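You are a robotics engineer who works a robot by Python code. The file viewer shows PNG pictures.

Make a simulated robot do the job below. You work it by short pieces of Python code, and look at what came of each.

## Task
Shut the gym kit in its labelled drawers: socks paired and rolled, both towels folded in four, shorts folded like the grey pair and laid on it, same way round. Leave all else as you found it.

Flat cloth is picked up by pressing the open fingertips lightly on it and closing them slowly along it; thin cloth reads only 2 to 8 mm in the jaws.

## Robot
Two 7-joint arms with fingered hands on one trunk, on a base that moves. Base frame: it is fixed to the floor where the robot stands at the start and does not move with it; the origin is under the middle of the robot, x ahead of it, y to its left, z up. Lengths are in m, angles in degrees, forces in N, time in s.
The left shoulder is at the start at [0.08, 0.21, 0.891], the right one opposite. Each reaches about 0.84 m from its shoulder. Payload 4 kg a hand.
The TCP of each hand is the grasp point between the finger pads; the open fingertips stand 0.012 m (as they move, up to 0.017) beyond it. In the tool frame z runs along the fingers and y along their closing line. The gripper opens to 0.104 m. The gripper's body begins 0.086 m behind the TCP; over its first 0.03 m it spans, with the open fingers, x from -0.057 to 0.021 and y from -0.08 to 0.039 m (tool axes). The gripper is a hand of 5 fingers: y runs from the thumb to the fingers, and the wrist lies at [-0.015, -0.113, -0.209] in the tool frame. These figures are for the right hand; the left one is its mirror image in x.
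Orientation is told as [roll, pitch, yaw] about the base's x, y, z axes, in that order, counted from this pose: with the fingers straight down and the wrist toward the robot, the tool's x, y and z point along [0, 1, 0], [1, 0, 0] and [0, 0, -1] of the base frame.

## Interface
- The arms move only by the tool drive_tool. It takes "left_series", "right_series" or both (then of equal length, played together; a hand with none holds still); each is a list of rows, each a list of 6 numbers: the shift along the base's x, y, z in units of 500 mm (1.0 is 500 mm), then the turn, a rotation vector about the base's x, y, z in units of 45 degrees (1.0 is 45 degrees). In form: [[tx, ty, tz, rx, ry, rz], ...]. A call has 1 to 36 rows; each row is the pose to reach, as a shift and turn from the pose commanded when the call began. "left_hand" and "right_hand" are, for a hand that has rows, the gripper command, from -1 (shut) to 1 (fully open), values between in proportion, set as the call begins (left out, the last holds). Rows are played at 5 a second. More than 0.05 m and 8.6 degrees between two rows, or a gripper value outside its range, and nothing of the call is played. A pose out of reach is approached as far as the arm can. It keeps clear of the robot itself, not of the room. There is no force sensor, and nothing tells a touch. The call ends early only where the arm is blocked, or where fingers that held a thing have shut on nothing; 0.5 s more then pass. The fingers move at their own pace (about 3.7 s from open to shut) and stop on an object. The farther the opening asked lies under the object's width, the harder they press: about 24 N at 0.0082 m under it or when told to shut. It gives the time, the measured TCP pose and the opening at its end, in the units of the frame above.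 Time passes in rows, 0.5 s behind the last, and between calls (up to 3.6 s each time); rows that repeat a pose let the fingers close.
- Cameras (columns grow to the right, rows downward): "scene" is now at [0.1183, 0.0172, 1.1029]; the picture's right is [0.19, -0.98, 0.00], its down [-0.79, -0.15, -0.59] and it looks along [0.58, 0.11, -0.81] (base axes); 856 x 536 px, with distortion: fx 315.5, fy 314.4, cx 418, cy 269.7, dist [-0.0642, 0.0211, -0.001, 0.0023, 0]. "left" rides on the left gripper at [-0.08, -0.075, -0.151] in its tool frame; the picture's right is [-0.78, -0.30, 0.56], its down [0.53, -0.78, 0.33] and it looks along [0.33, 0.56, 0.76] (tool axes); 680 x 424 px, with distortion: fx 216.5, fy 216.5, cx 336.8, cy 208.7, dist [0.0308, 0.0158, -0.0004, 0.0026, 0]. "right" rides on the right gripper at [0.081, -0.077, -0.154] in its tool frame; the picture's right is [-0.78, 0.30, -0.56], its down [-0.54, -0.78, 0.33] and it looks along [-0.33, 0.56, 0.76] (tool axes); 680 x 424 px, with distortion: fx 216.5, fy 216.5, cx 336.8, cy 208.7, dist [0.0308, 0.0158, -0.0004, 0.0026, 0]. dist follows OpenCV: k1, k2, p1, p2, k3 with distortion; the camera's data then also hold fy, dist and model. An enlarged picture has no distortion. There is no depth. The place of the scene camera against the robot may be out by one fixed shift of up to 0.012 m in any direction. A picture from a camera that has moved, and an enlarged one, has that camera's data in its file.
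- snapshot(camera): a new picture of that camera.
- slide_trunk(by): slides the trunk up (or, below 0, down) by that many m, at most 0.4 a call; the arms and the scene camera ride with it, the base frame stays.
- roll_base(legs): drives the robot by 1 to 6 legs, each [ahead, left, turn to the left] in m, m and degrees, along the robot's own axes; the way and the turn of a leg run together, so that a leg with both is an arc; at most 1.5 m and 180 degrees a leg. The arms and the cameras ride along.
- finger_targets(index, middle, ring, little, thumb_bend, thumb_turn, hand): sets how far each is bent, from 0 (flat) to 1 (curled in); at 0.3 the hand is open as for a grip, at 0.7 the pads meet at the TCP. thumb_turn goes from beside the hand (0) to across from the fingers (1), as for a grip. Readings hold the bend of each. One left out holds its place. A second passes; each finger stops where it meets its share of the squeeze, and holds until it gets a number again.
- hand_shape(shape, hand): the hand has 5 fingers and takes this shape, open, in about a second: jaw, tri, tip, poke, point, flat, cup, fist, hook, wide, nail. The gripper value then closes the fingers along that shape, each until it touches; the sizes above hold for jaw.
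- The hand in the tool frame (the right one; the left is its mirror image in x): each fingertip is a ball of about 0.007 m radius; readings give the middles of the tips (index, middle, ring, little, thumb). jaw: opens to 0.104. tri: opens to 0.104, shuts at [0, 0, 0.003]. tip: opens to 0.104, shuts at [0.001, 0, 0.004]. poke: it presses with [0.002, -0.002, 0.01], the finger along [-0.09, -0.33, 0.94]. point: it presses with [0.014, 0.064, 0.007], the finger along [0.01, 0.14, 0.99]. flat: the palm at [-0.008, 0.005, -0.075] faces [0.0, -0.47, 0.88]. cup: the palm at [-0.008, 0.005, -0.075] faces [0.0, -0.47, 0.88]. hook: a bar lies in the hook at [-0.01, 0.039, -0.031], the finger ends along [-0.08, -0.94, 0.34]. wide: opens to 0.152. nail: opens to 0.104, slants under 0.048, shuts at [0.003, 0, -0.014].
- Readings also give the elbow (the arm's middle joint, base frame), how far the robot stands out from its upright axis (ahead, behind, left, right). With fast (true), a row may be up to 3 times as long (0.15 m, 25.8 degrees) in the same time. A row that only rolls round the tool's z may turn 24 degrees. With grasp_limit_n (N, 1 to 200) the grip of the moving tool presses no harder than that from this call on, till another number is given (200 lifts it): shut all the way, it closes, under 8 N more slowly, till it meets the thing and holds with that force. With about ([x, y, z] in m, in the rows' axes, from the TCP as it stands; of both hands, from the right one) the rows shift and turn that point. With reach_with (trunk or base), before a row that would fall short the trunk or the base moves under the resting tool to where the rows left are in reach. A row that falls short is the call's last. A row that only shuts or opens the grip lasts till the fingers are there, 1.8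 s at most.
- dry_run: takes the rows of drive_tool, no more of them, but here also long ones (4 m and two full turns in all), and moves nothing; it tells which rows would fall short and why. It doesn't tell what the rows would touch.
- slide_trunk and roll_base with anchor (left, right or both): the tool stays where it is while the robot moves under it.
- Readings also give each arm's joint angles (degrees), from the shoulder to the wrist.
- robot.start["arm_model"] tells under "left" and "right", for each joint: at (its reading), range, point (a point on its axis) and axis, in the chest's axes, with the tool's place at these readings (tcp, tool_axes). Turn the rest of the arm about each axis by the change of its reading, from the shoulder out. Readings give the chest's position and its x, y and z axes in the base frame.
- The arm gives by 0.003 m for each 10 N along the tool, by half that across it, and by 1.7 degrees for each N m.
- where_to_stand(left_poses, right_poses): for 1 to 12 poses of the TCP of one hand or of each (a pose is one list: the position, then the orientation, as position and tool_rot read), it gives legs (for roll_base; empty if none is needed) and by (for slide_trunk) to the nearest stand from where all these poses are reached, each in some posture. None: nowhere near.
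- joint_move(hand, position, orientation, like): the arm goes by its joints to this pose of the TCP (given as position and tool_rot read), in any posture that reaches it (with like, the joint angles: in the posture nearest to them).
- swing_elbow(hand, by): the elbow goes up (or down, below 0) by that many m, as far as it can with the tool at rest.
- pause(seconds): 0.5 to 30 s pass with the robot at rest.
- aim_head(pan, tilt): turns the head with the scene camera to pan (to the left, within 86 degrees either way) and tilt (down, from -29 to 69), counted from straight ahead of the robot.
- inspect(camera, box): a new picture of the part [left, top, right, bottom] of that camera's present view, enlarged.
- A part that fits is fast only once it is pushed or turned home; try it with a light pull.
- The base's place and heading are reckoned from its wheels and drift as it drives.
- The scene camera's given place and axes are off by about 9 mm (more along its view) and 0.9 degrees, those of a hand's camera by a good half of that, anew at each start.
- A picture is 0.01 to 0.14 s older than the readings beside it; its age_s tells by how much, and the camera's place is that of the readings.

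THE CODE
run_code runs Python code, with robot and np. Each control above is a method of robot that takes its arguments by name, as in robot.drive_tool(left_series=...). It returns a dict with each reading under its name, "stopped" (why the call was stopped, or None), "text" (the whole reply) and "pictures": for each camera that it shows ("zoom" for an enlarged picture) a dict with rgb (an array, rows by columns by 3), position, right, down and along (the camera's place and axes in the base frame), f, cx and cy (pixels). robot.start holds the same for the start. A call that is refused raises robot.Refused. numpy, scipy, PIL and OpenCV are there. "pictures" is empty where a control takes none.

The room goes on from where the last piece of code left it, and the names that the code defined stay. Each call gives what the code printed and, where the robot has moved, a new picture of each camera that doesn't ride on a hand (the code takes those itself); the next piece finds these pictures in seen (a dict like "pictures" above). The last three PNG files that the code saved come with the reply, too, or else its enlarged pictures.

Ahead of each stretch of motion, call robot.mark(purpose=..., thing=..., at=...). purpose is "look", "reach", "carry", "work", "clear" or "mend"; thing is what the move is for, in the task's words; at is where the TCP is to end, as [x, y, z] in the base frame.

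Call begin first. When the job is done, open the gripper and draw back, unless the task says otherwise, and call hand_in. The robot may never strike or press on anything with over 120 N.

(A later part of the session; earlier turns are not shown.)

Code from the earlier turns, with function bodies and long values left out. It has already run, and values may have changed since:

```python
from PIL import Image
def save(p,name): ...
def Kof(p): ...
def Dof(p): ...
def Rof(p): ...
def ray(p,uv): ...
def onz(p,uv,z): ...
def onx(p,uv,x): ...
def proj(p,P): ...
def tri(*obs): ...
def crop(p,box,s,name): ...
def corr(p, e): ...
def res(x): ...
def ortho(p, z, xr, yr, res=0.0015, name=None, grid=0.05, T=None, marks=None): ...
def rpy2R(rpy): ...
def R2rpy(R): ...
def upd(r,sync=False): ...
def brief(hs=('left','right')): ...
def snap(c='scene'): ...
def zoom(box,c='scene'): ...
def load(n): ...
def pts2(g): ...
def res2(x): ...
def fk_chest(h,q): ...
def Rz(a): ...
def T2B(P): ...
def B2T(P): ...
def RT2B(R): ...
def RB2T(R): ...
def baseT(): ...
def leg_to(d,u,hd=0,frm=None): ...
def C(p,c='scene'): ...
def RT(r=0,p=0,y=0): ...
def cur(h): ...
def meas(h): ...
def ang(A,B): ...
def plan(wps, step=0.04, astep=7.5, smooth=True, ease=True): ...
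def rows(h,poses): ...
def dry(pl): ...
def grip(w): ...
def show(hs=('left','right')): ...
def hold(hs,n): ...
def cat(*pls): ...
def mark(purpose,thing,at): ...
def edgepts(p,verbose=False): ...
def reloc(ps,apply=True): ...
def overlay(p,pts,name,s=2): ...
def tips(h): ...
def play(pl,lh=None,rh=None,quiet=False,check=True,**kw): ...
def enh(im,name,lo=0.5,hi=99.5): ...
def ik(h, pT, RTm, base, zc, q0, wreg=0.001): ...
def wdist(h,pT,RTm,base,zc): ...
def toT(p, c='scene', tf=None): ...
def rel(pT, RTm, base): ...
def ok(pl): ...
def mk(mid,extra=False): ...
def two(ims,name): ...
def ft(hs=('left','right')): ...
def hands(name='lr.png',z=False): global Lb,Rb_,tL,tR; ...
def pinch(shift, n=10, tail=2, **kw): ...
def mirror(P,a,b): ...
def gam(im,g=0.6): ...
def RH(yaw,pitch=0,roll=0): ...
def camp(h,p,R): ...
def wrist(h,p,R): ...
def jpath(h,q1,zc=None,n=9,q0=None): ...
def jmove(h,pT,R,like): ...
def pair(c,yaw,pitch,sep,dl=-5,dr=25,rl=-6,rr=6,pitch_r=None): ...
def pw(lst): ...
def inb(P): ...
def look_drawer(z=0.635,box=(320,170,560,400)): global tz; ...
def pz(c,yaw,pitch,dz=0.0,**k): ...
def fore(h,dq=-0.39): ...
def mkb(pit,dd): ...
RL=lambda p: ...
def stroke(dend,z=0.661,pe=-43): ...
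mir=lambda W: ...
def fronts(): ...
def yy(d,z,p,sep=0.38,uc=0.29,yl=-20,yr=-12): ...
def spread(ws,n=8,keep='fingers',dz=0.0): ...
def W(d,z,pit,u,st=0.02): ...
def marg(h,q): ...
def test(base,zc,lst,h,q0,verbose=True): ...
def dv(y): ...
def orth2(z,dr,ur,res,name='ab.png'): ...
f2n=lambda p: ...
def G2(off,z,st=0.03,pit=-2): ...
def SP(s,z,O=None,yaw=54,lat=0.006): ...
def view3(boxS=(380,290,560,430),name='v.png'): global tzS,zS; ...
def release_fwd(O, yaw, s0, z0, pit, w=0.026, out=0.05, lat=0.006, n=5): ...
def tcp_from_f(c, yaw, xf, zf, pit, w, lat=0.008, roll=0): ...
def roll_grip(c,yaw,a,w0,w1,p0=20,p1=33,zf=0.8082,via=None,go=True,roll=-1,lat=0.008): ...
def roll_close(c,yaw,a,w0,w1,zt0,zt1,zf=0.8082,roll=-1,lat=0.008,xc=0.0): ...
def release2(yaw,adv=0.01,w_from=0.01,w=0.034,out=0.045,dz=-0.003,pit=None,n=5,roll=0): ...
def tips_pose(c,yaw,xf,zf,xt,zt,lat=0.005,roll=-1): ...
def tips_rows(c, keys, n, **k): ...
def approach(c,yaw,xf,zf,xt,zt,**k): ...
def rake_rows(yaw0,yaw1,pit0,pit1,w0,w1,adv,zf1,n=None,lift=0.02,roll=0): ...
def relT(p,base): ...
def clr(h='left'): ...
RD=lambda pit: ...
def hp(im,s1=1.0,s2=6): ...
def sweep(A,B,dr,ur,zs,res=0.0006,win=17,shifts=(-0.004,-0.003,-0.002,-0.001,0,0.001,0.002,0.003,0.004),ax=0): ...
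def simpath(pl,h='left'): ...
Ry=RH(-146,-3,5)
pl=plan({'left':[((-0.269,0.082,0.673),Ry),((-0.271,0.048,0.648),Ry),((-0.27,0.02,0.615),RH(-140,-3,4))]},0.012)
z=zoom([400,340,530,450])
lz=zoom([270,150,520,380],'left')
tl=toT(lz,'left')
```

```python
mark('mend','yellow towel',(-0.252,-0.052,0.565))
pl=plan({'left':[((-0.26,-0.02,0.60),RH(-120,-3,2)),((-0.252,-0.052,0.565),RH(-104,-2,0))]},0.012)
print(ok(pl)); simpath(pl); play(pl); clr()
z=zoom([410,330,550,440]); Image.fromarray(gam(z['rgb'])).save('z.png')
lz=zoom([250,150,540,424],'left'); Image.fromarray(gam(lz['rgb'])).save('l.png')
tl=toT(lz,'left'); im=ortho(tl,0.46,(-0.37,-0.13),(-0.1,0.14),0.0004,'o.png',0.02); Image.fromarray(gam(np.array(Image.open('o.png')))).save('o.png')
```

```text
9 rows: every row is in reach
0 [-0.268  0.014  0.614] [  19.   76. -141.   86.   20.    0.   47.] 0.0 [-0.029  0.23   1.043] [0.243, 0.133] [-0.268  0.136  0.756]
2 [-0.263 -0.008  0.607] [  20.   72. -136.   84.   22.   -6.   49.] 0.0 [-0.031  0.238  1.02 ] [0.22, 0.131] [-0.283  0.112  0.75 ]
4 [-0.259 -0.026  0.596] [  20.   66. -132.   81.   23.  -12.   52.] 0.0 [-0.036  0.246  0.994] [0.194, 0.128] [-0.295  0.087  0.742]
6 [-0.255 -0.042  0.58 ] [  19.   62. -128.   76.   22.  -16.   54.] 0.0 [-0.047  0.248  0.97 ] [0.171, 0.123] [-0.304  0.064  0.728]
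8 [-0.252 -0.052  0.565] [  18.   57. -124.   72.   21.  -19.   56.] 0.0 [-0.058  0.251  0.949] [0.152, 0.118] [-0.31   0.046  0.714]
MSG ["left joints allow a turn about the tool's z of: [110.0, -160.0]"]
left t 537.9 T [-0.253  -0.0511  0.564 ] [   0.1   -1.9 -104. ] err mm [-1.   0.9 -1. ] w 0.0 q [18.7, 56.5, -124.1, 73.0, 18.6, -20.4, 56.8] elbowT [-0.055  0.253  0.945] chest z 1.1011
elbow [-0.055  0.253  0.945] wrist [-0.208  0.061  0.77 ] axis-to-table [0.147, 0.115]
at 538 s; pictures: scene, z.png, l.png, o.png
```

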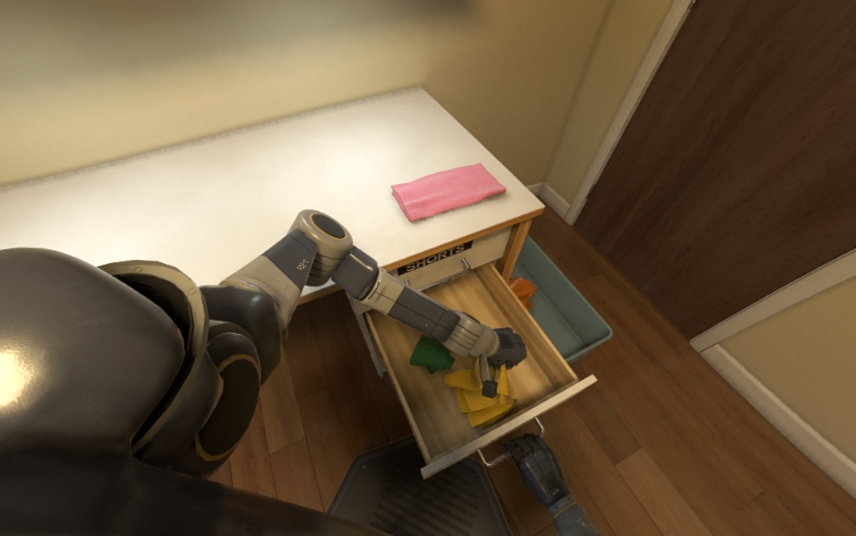

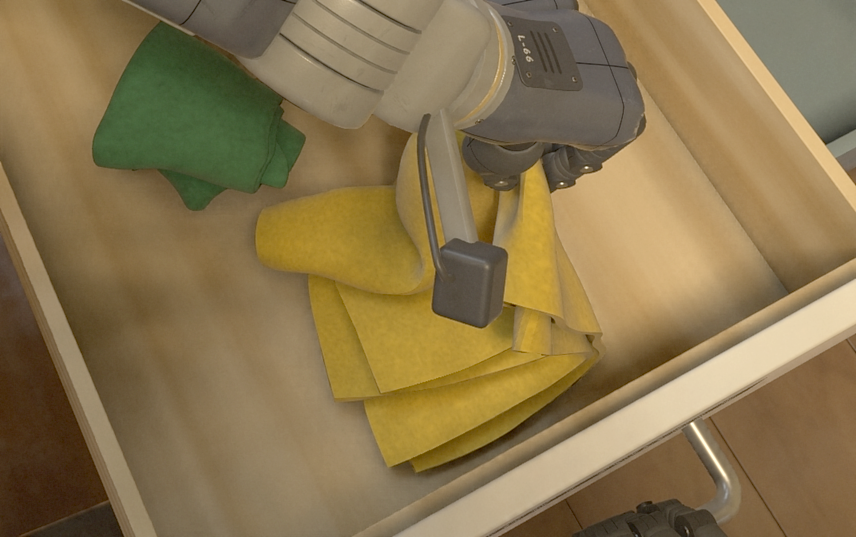

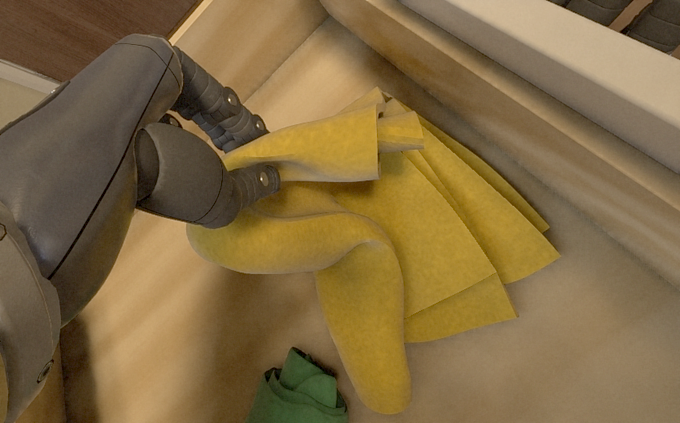

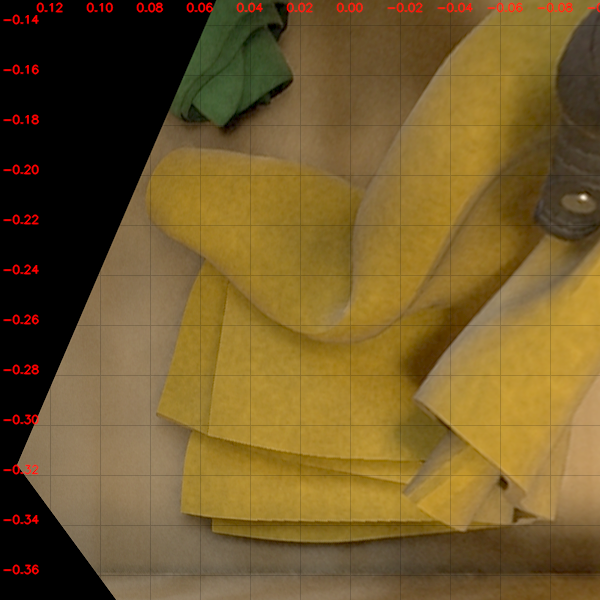

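```python
mark('mend','yellow towel',(-0.25,-0.10,0.487))
Re=RH(-94,-10,0)
pl=plan({'left':[((-0.25,-0.08,0.525),RH(-97,-6,0)),((-0.25,-0.10,0.487),Re)]},0.012)
print(ok(pl)); simpath(pl); play(pl); clr()
z=zoom([410,330,550,440]); Image.fromarray(gam(z['rgb'])).save('z.png')
lz=zoom([230,130,540,424],'left'); Image.fromarray(gam(lz['rgb'])).save('l.png')
```

```text
9 rows: every row is in reach
0 [-0.252 -0.056  0.56 ] [  18.   56. -123.   70.   19.  -19.   57.] 0.0 [-0.062  0.252  0.942] [0.146, 0.116] [-0.311  0.043  0.709]
2 [-0.25  -0.069  0.542] [  17.   49. -118.   64.   13.  -18.   58.] 0.0 [-0.08   0.262  0.914] [0.125, 0.11] [-0.314  0.031  0.687]
4 [-0.25  -0.081  0.523] [  16.   43. -111.   58.    6.  -17.   59.] 0.0 [-0.102  0.27   0.888] [0.114, 0.11] [-0.319  0.02   0.666]
6 [-0.25  -0.092  0.503] [  12.   37. -102.   50.   -2.  -13.   59.] 0.0 [-0.128  0.277  0.865] [0.118, 0.118] [-0.321  0.012  0.642]
8 [-0.25  -0.1    0.487] [  8.  32. -90.  43. -10.  -9.  59.] 0.0 [-0.155  0.282  0.847] [0.134, 0.134] [-0.323  0.007  0.623]
MSG ["left joints allow a turn about the tool's z of: [60.0, -100.0]"]
left t 540.4 T [-0.2508 -0.0994  0.4872] [  0.1  -9.6 -94.2] err mm [-0.8  0.6  0.2] w 0.0 q [8.6, 32.0, -91.7, 44.9, -10.8, -9.9, 59.7] elbowT [-0.15   0.282  0.847] chest z 1.1011
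elbow [-0.15   0.282  0.847] wrist [-0.225  0.046  0.673] axis-to-table [0.13, 0.13]
at 540 s; pictures: scene, z.png, l.png
```

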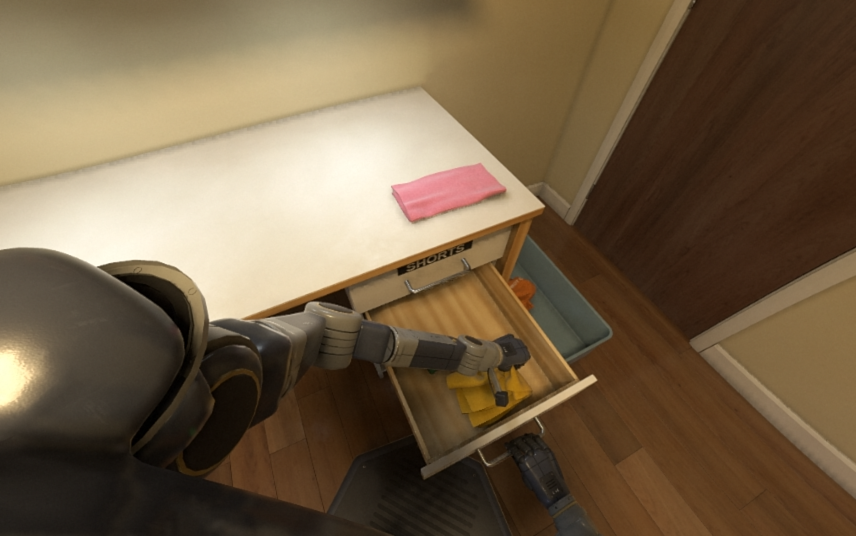

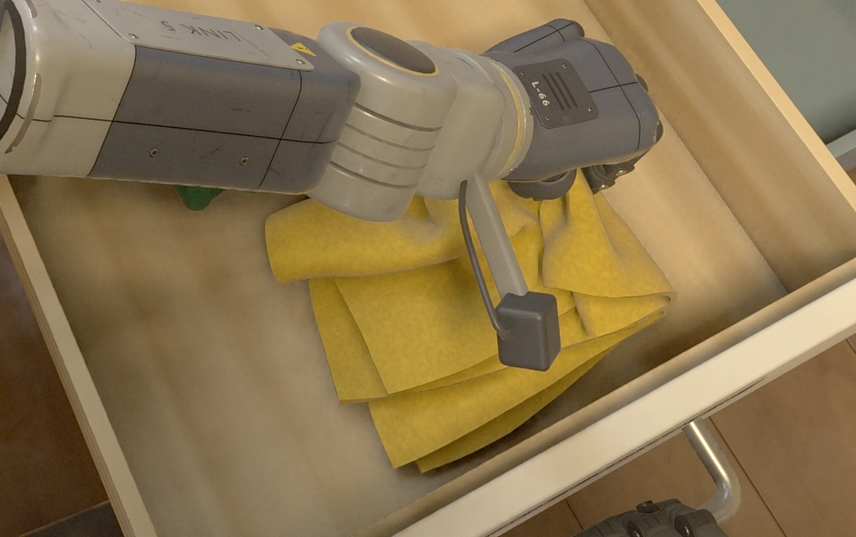

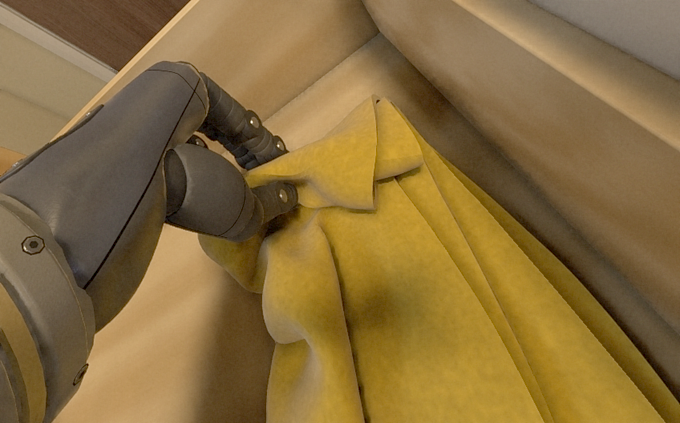

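```python
tz=toT(z,'scene'); tl=toT(lz,'left')
for zz in (0.52,0.54,0.56): print(zz,onz(tz,(662,130),zz).round(3))
print('wall foot',onz(tz,(720,215),0.447).round(3),onz(tz,(780,290),0.447).round(3),'wall top',onz(tz,(800,135),0.56).round(3))
im=ortho(tz,0.46,(-0.37,-0.13),(-0.2,0.11),0.0004,'o.png',0.02); Image.fromarray(gam(np.array(Image.open('o.png')))).save('o.png')
# knuckle in the tool frame from head + hand cameras
K=tri((tz,(660,112)),(tl,(205,75)))[0]; p,R=meas('left'); print(K,(R.T@(K-p)).round(3))
```

```text
0.52 [-0.263 -0.147  0.52 ]
0.54 [-0.266 -0.137  0.54 ]
0.56 [-0.27  -0.128  0.56 ]
wall foot [-0.305 -0.181  0.447] [-0.353 -0.185  0.447] wall top [-0.303 -0.191  0.56 ]
[-0.2595 -0.1407  0.5447] [-0.006  0.051 -0.05 ]
at 540 s; pictures: o.png
```

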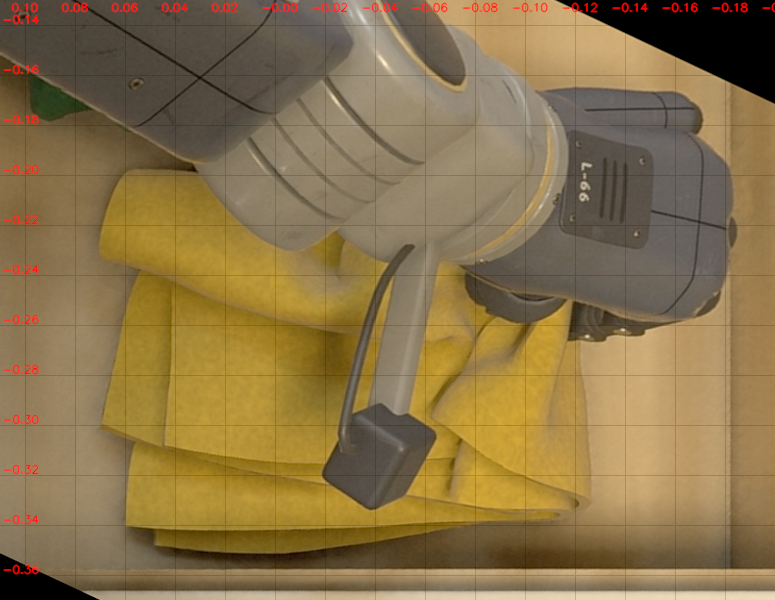

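```python
mark('mend','yellow towel',(-0.247,-0.108,0.54))
Re=RH(-78,12,0)
pl=plan({'left':[((-0.249,-0.10,0.525),RH(-87,2,0)),((-0.247,-0.108,0.54),Re)]},0.012)
print(ok(pl)); simpath(pl); play(pl); clr()
z=zoom([430,330,570,440]); Image.fromarray(gam(z['rgb'])).save('z.png')
lz=zoom([230,130,540,424],'left'); Image.fromarray(gam(lz['rgb'])).save('l.png')
```

```text
6 rows: every row is in reach
0 [-0.25  -0.1    0.494] [  8.  35. -96.  46.  -4. -13.  60.] 0.0 [-0.142  0.271  0.858] [0.127, 0.127] [-0.325  0.     0.635]
2 [-0.249 -0.1    0.518] [   6.   44. -104.   52.   18.  -25.   56.] 0.0 [-0.121  0.24   0.889] [0.128, 0.127] [-0.331 -0.024  0.669]
4 [-0.248 -0.105  0.536] [  -1.   50. -101.   50.   37.  -37.   50.] 0.0 [-0.125  0.208  0.91 ] [0.146, 0.144] [-0.335 -0.067  0.698]
5 [-0.247 -0.108  0.54 ] [ -3.  51. -99.  48.  42. -40.  48.] 0.0 [-0.131  0.197  0.915] [0.154, 0.151] [-0.334 -0.083  0.704]
MSG ["left joints allow a turn about the tool's z of: [10.0, -60.0]"]
left t 542.1 T [-0.2475 -0.107   0.5391] [  0.1  12.3 -78.1] err mm [-0.5  1.  -0.9] w 0.0 q [-3.6, 52.8, -103.6, 49.1, 43.4, -39.4, 52.1] elbowT [-0.124  0.189  0.923] chest z 1.1008
elbow [-0.124  0.189  0.923] wrist [-0.246 -0.039  0.768] axis-to-table [0.155, 0.151]
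at 542 s; pictures: scene, z.png, l.png
```

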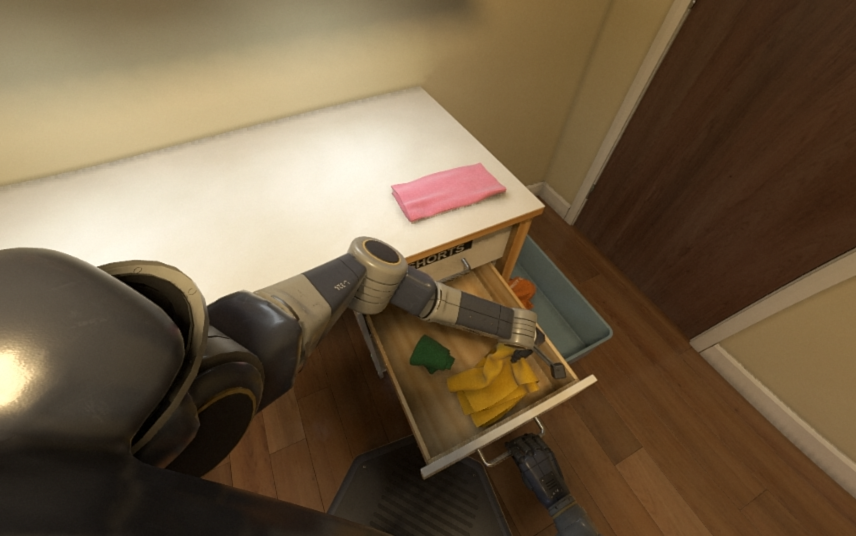

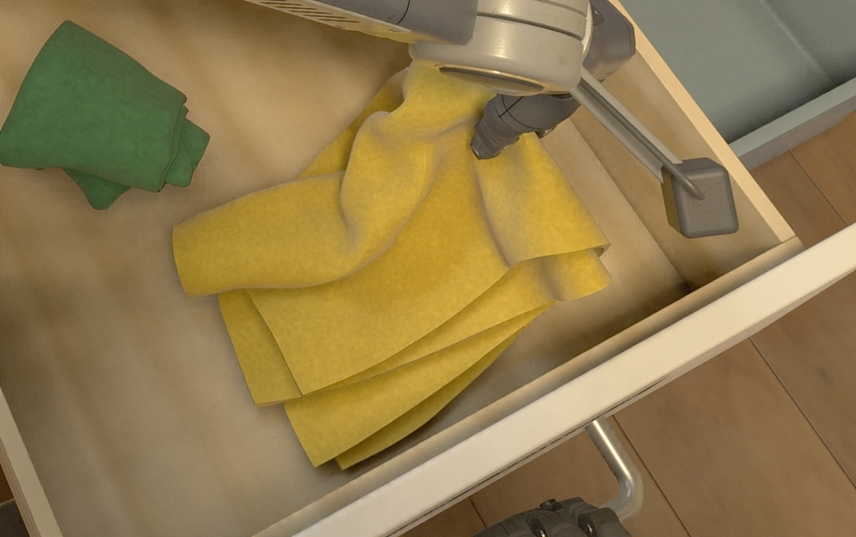

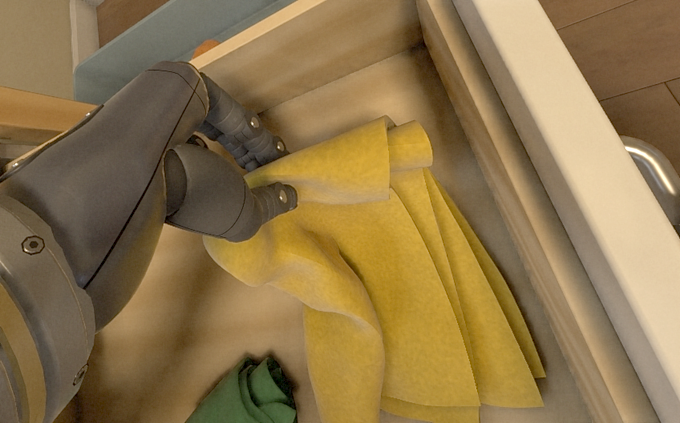

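```python
mark('mend','yellow towel',(-0.247,-0.115,0.508))
Re=RH(-79,11,0)
pl=plan({'left':[((-0.247,-0.115,0.508),Re)]},0.011)
print(ok(pl)); play(pl,quiet=True)
mark('clear','yellow towel',(-0.24,-0.10,0.60))
p,R=cur('left')
play({'left':[(p,R)]*5},lh=0.03,quiet=True)
pl=plan({'left':[((-0.247,-0.113,0.55),Re),((-0.24,-0.095,0.60),RH(-85,4,0))]},0.015)
print(ok(pl)); play(pl); clr()
z=zoom([430,330,570,440]); Image.fromarray(gam(z['rgb'])).save('z.png')
lz=zoom([230,130,540,424],'left'); Image.fromarray(gam(lz['rgb'])).save('l.png')
tl=toT(lz,'left'); im=ortho(tl,0.46,(-0.37,-0.13),(-0.2,0.11),0.0004,'o.png',0.02); Image.fromarray(gam(np.array(Image.open('o.png')))).save('o.png')
```

```text
3 rows: every row is in reach
MSG ["left joints allow a turn about the tool's z of: [10.0, -50.0]"]
MSG ["left joints allow a turn about the tool's z of: [10.0, -50.0]"]
8 rows: every row is in reach
MSG ["left joints allow a turn about the tool's z of: [20.0, -110.0]"]
left t 546.9 T [-0.2403 -0.094   0.5994] [  0.2   4.  -84.8] err mm [-0.3  1.  -0.6] w 0.0315 q [11.5, 56.1, -108.7, 71.1, 30.2, -41.3, 56.6] elbowT [-0.073  0.23   0.938] chest z 1.0998
elbow [-0.073  0.23   0.938] wrist [-0.234  0.004  0.816] axis-to-table [0.145, 0.137]
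at 547 s; pictures: scene, z.png, l.png, o.png
```

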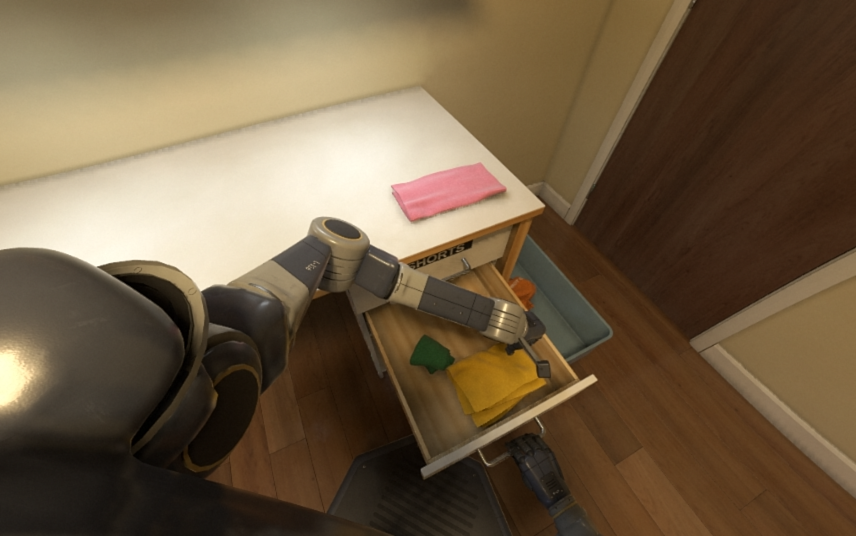

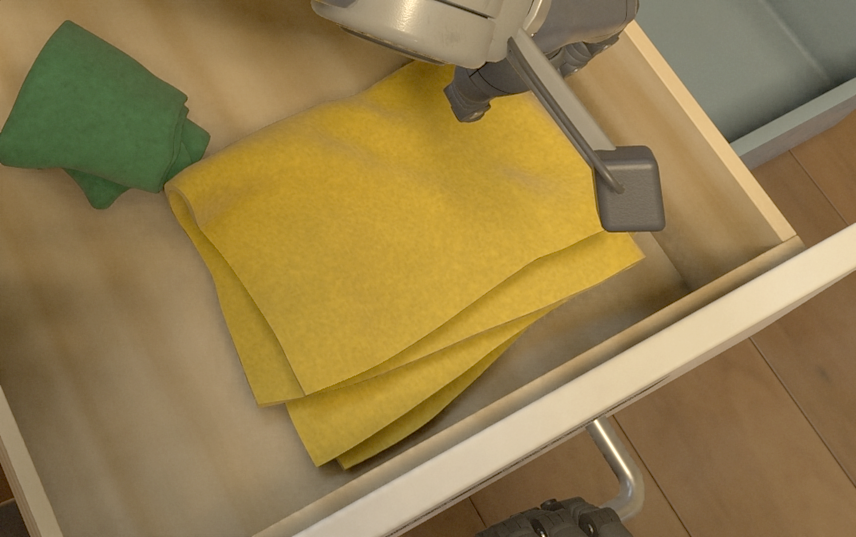

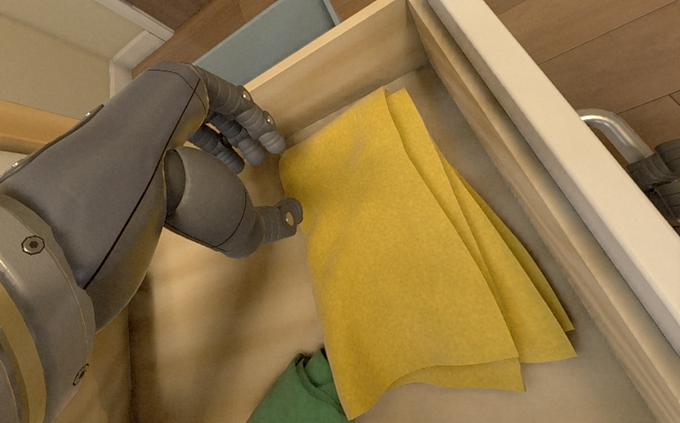

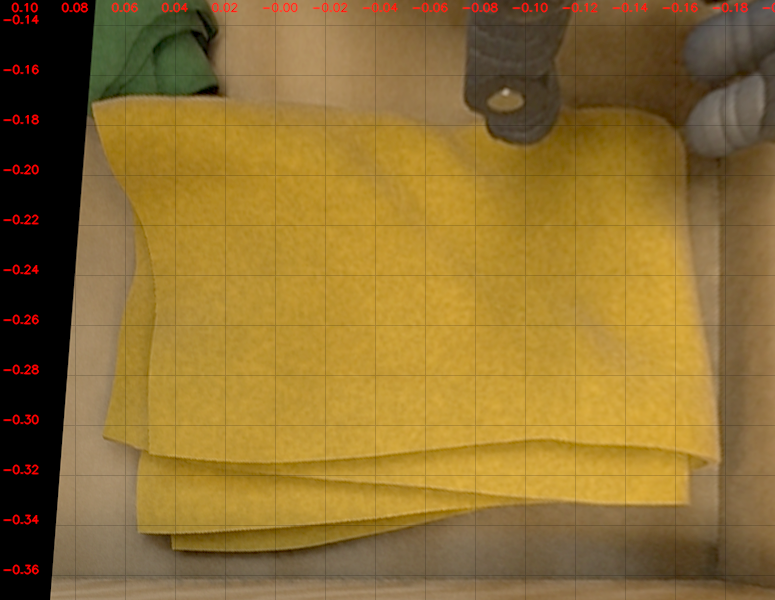

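```python
tz=toT(z,'scene')
for nm,a,b in [('loop tip',(167,187),(350,419)),('top corner',(304,396),(517,357)),('2nd',(258,405),(525,392)),('3rd',(318,466),(577,356)),('4th',(345,470),(573,330)),('fold inner',(644,258),(405,88))]:
    print(nm,tri((tz,a),(tl,b)),onz(tz,a,0.455).round(3),onz(tl,b,0.455).round(3))
im=ortho(tz,0.465,(-0.25,-0.05),(-0.12,0.15),0.0003,'o.png',0.02); Image.fromarray(gam(np.array(Image.open('o.png')))).save('o.png')
Rp=RH(-77,0,0)
pl=plan({'left':[((-0.155,-0.035,0.53),Rp),((-0.148,-0.03,0.4635),Rp,0.014),((-0.189,-0.03,0.4635),Rp,0.006)]},0.022)
print(ok(pl)); simpath(pl)
```

```text
loop tip (array([-0.1919,  0.061 ,  0.496 ]), [0.0003, 0.0003]) [-0.181  0.052  0.455] [-0.171  0.075  0.455]
top corner (array([-0.3133,  0.0449,  0.483 ]), [0.0013, 0.0013]) [-0.312  0.039  0.455] [-0.31   0.052  0.455]
2nd (array([-0.3061,  0.0662,  0.4703]), [0.0007, 0.0007]) [-0.305  0.063  0.455] [-0.304  0.071  0.455]
3rd (array([-0.3437,  0.0526,  0.4686]), [0.0012, 0.0012]) [-0.344  0.05   0.455] [-0.343  0.057  0.455]
4th (array([-0.3502,  0.0404,  0.4647]), [0.0019, 0.0019]) [-0.352  0.038  0.455] [-0.349  0.043  0.455]
fold inner (array([-0.3331, -0.1529,  0.4909]), [0.0024, 0.0024]) [-0.331 -0.172  0.455] [-0.332 -0.166  0.455]
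19 rows: every row is in reach
0 [-0.228 -0.087  0.594] [  14.   56. -110.   70.   30.  -39.   56.] 0.0 [-0.072  0.24   0.937] [0.144, 0.133] [-0.315 -0.029  0.75 ]
2 [-0.19  -0.06   0.571] [  23.   53. -114.   71.   24.  -35.   58.] 0.0 [-0.062  0.278  0.925] [0.129, 0.109] [-0.28  -0.003  0.726]
4 [-0.164 -0.041  0.547] [  29.   49. -116.   69.   17.  -31.   60.] 0.0 [-0.063  0.305  0.911] [0.116, 0.092] [-0.256  0.016  0.701]
6 [-0.154 -0.034  0.522] [  30.   45. -115.   64.   11.  -28.   62.] 0.0 [-0.076  0.317  0.893] [0.104, 0.086] [-0.249  0.022  0.674]
8 [-0.15  -0.031  0.487] [  27.   41. -113.   55.    8.  -22.   63.] 0.0 [-0.092  0.312  0.879] [0.101, 0.087] [-0.245  0.025  0.639]
10 [-0.148 -0.03   0.464] [  24.   38. -110.   48.    5.  -18.   64.] 0.0 [-0.107  0.306  0.869] [0.104, 0.093] [-0.243  0.026  0.616]
12 [-0.15  -0.03   0.464] [  24.   38. -109.   48.    5.  -18.   64.] 0.0 [-0.109  0.307  0.867] [0.104, 0.095] [-0.246  0.026  0.616]
14 [-0.16  -0.03   0.464] [  24.   37. -108.   49.    3.  -19.   64.] 0.0 [-0.113  0.309  0.863] [0.105, 0.099] [-0.255  0.026  0.616]
16 [-0.175 -0.03   0.464] [  23.   35. -107.   50.    1.  -21.   65.] 0.0 [-0.119  0.311  0.858] [0.107, 0.104] [-0.27   0.026  0.616]
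18 [-0.189 -0.03   0.464] [  23.   34. -106.   51.   -2.  -23.   66.] 0.0 [-0.126  0.312  0.854] [0.111, 0.11] [-0.284  0.026  0.616]
at 547 s; pictures: scene, o.png
```

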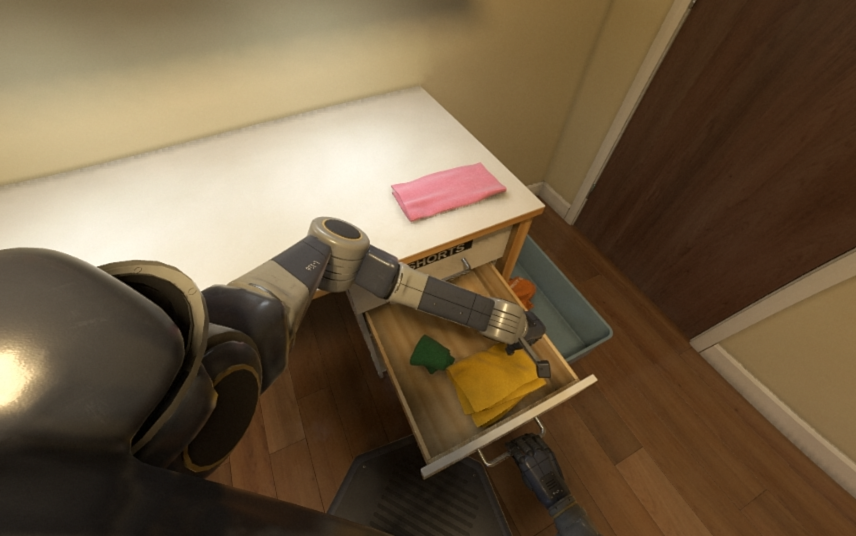

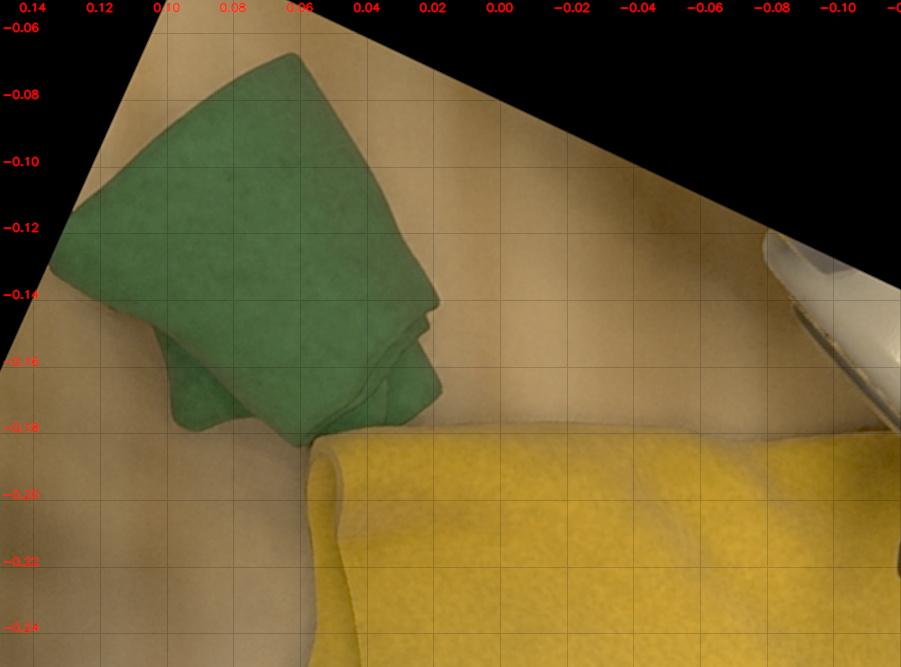

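```python
mark('mend','yellow towel',(-0.197,-0.034,0.467))
Rp=RH(-77,2,0)
pl=plan({'left':[((-0.16,-0.04,0.53),Rp),((-0.152,-0.036,0.475),Rp,0.014),((-0.162,-0.035,0.467),Rp,0.006),((-0.197,-0.034,0.467),Rp,0.006)]},0.022)
print(ok(pl)); play(pl); clr()
z=zoom([430,330,570,440]); Image.fromarray(gam(z['rgb'])).save('z.png')
lz=zoom([230,60,640,424],'left'); Image.fromarray(gam(lz['rgb'])).save('l.png')
tl=toT(lz,'left'); im=ortho(tl,0.465,(-0.37,-0.13),(-0.2,0.11),0.0004,'o.png',0.02); Image.fromarray(gam(np.array(Image.open('o.png')))).save('o.png')
```

```text
19 rows: every row is in reach
MSG ["left joints allow a turn about the tool's z of: [70.0, -90.0]"]
left t 551.2 T [-0.1979 -0.0337  0.4661] [  0.3   2.  -77.2] err mm [-0.9  0.3 -0.9] w 0.0313 q [19.6, 35.5, -107.2, 52.3, 2.6, -26.2, 66.3] elbowT [-0.119  0.298  0.859] chest z 1.1002
elbow [-0.119  0.298  0.859] wrist [-0.206  0.072  0.68 ] axis-to-table [0.108, 0.107]
at 551 s; pictures: scene, z.png, l.png, o.png
```

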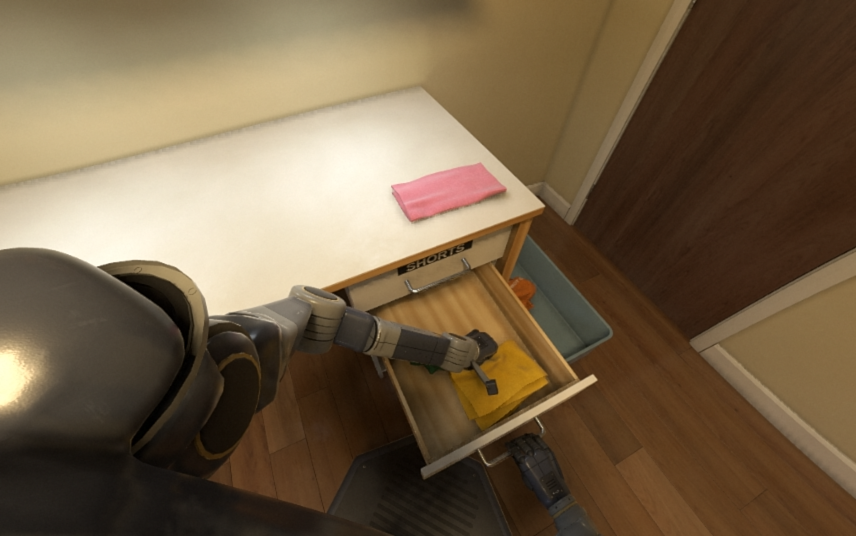

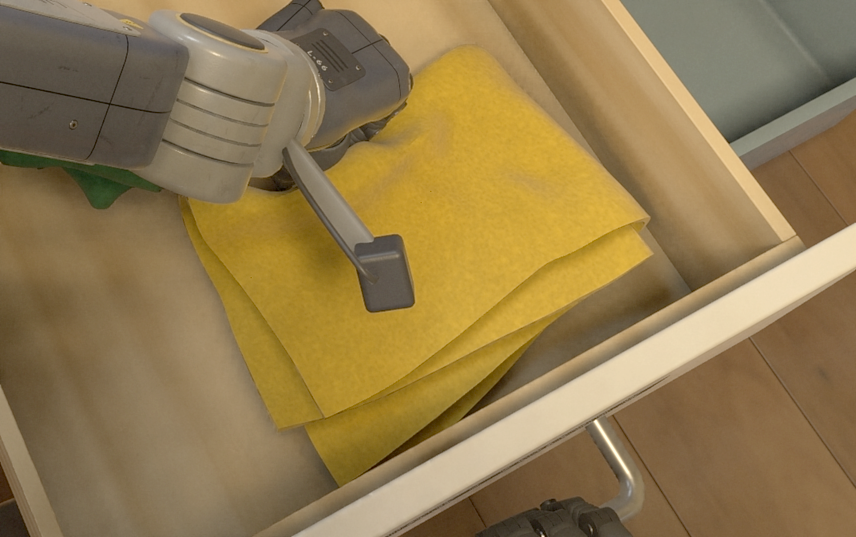

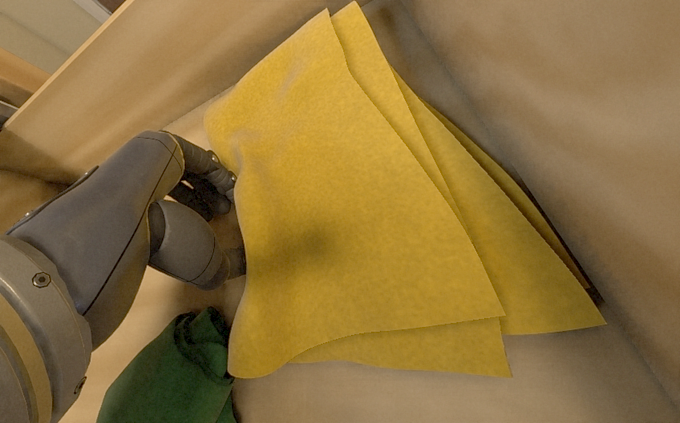

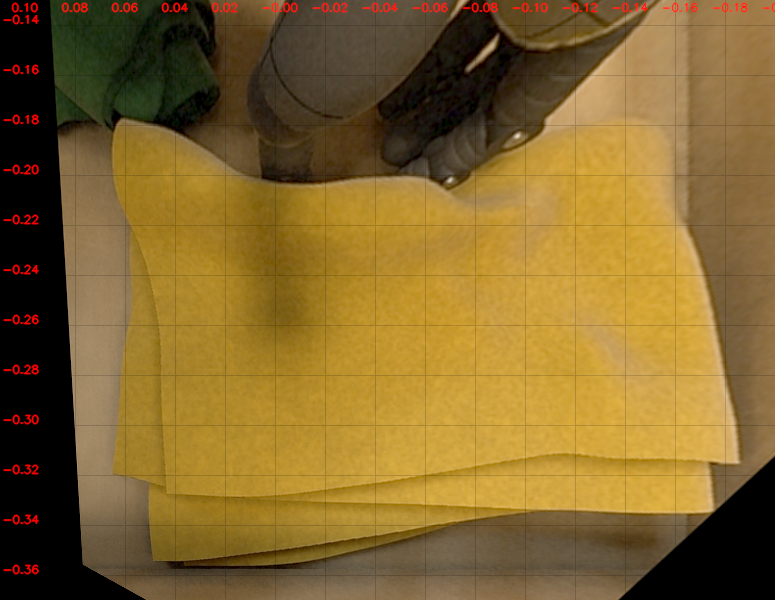

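```python
mark('mend','yellow towel',(-0.222,-0.028,0.478))
Rp=RH(-72,2,0)
pl=plan({'left':[((-0.2,-0.032,0.477),RH(-75,2,0)),((-0.222,-0.028,0.478),Rp)]},0.005)
print(ok(pl)); play(pl); clr()
z=zoom([430,330,570,440]); Image.fromarray(gam(z['rgb'])).save('z.png')
lz=zoom([230,60,640,424],'left'); Image.fromarray(gam(lz['rgb'])).save('l.png')
tl=toT(lz,'left'); im=ortho(tl,0.465,(-0.37,-0.13),(-0.2,0.11),0.0004,'o.png',0.02); Image.fromarray(gam(np.array(Image.open('o.png')))).save('o.png')
```

```text
8 rows: every row is in reach
MSG ["left joints allow a turn about the tool's z of: [90.0, -90.0]"]
left t 553.2 T [-0.223  -0.0276  0.4777] [  0.1   2.2 -72.1] err mm [-1.   0.4 -0.3] w 0.0316 q [21.1, 31.6, -104.4, 58.0, -2.9, -34.9, 70.1] elbowT [-0.132  0.312  0.847] chest z 1.1002
elbow [-0.132  0.312  0.847] wrist [-0.24   0.077  0.691] axis-to-table [0.114, 0.114]
at 553 s; pictures: scene, z.png, l.png, o.png
```

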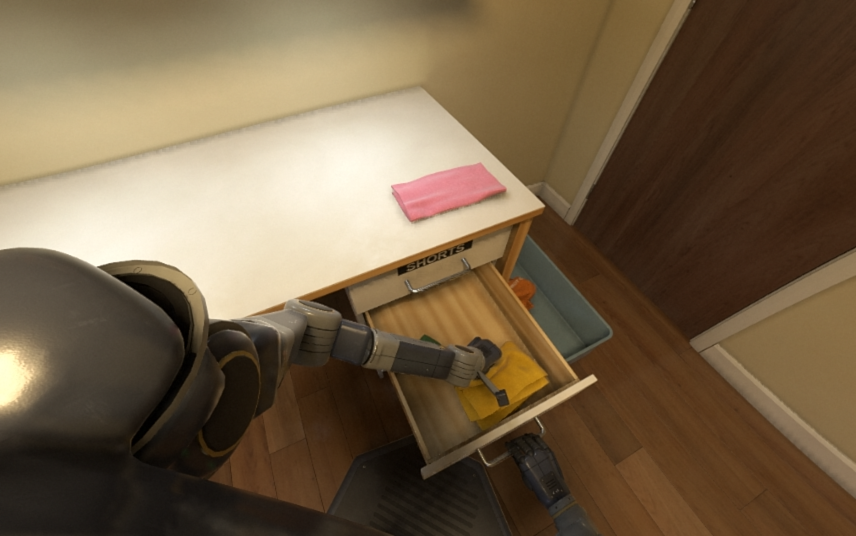

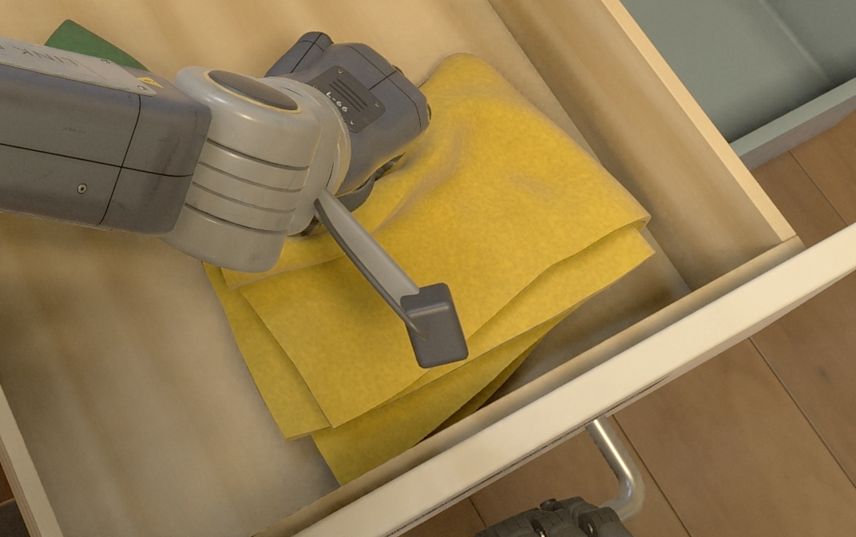

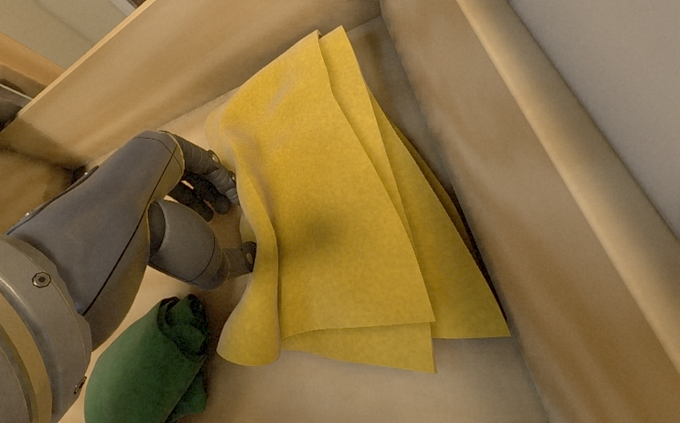

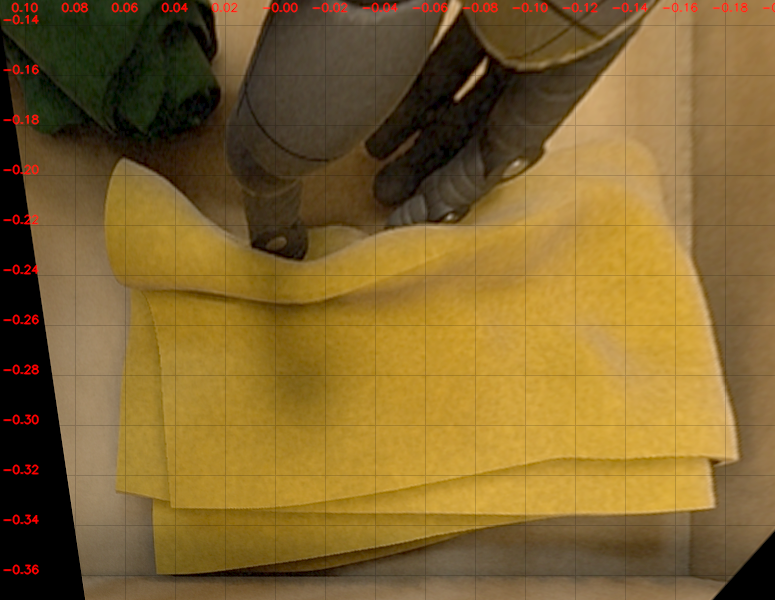

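```python
mark('clear','yellow towel',(-0.165,-0.01,0.68))
pl=plan({'left':[((-0.175,-0.035,0.492),RH(-76,2,0),0.012),((-0.168,-0.03,0.56),RH(-82,0,0)),((-0.165,-0.01,0.68),RH(-88,-1,0))]},0.028)
print(ok(pl)); simpath(pl); play(pl,lh=0.05); clr()
z=zoom([430,330,570,440]); Image.fromarray(gam(z['rgb'])).save('z.png')
lz=zoom([300,130,560,380],'left'); Image.fromarray(gam(lz['rgb'])).save('l.png')
tl=toT(lz,'left'); im=ortho(tl,0.465,(-0.37,-0.13),(-0.2,0.11),0.0004,'o.png',0.02); Image.fromarray(gam(np.array(Image.open('o.png')))).save('o.png')
```

```text
12 rows: every row is in reach
0 [-0.213 -0.03   0.478] [  21.   33. -105.   56.   -0.  -33.   69.] 0.0 [-0.13   0.309  0.852] [0.114, 0.114] [-0.311  0.013  0.633]
2 [-0.187 -0.034  0.483] [  22.   37. -108.   56.    6.  -29.   65.] 0.0 [-0.112  0.304  0.866] [0.106, 0.104] [-0.283  0.012  0.638]
4 [-0.174 -0.035  0.496] [  25.   41. -111.   58.   10.  -27.   62.] 0.0 [-0.096  0.305  0.878] [0.103, 0.095] [-0.268  0.017  0.65 ]
6 [-0.168 -0.03   0.556] [  32.   50. -118.   73.   16.  -30.   58.] 0.0 [-0.057  0.319  0.914] [0.117, 0.091] [-0.258  0.033  0.708]
8 [-0.166 -0.023  0.611] [  36.   58. -120.   84.   22.  -34.   56.] 0.0 [-0.029  0.327  0.952] [0.152, 0.108] [-0.253  0.046  0.762]
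10 [-0.165 -0.013  0.665] [  39.   67. -120.   95.   29.  -36.   54.] 0.0 [-0.008  0.337  0.992] [0.192, 0.136] [-0.249  0.061  0.816]
11 [-0.165 -0.01   0.68 ] [  40.   69. -120.   97.   31.  -36.   53.] 0.0 [-0.003  0.339  1.005] [0.205, 0.146] [-0.248  0.066  0.831]
MSG ["left joints allow a turn about the tool's z of: [30.0, -150.0]"]
left t 556.0 T [-0.1658 -0.0089  0.6802] [  0.1  -0.9 -88. ] err mm [-0.8  1.1  0.2] w 0.0502 q [40.6, 68.4, -119.4, 98.7, 29.4, -37.9, 52.8] elbowT [-0.001  0.343  0.998] chest z 1.0997
elbow [-0.001  0.343  0.998] wrist [-0.154  0.107  0.887] axis-to-table [0.198, 0.144]
at 556 s; pictures: scene, z.png, l.png, o.png
```

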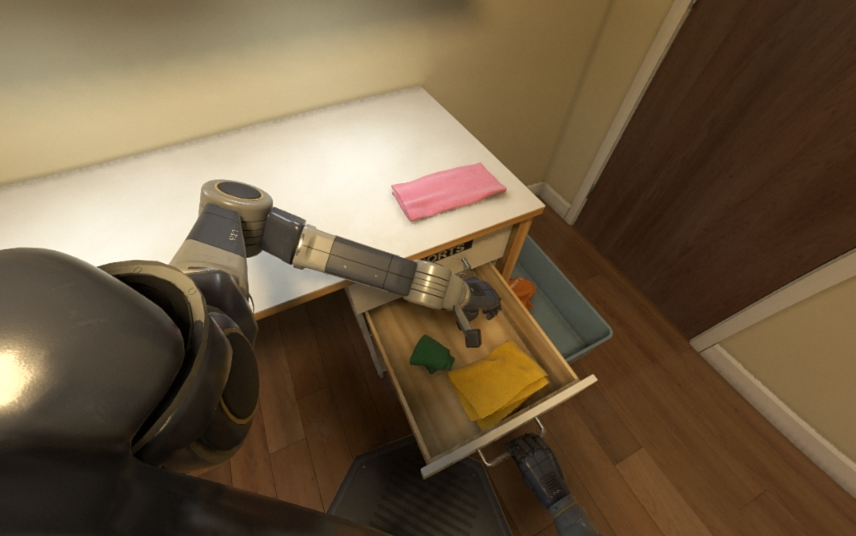

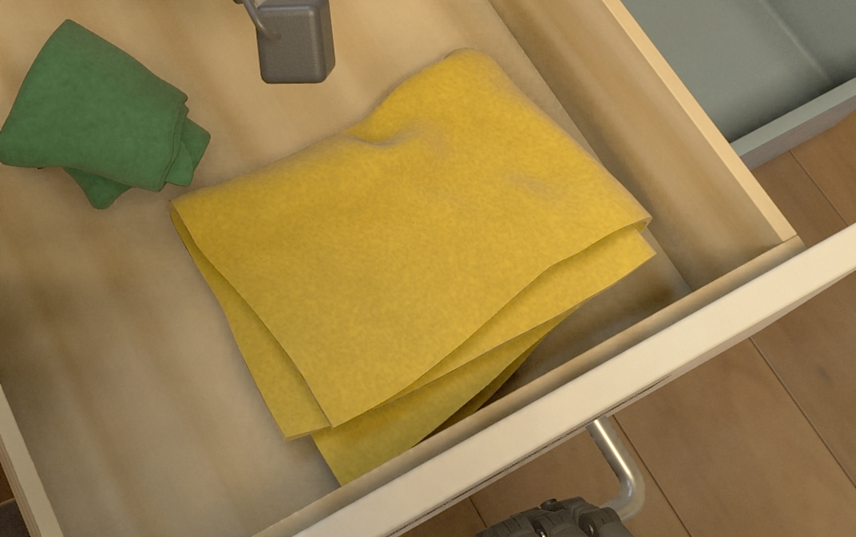

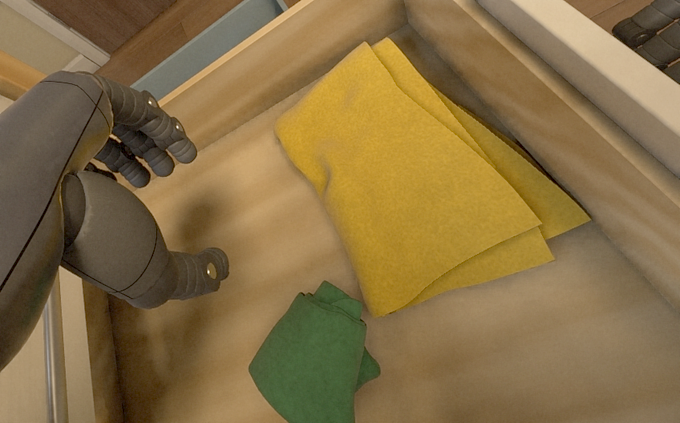

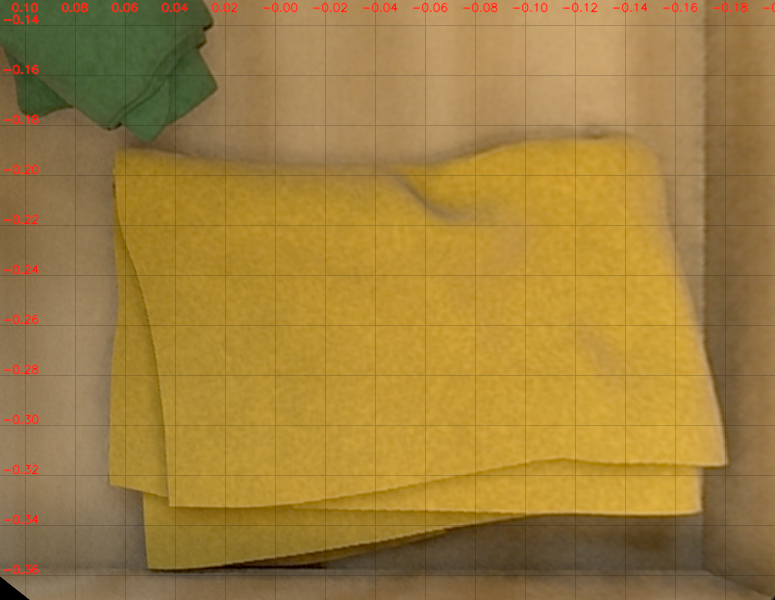

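```python
s=snap(); reloc(s,apply=False)
z=zoom([380,150,520,235]); tz=toT(z,'scene'); Image.fromarray(z['rgb']).save('z.png')
ortho(tz,0.808,(0.0,0.24),(-0.26,0.09),0.0004,'o.png',0.02)
```

```text
reloc shift mm [0.1 0.1] deg 0.02 {'F': (16, 0.1), 'R': (32, -0.0), 'L': (0, 0.0)} mad 0.17
at 556 s; pictures: z.png, o.png
```

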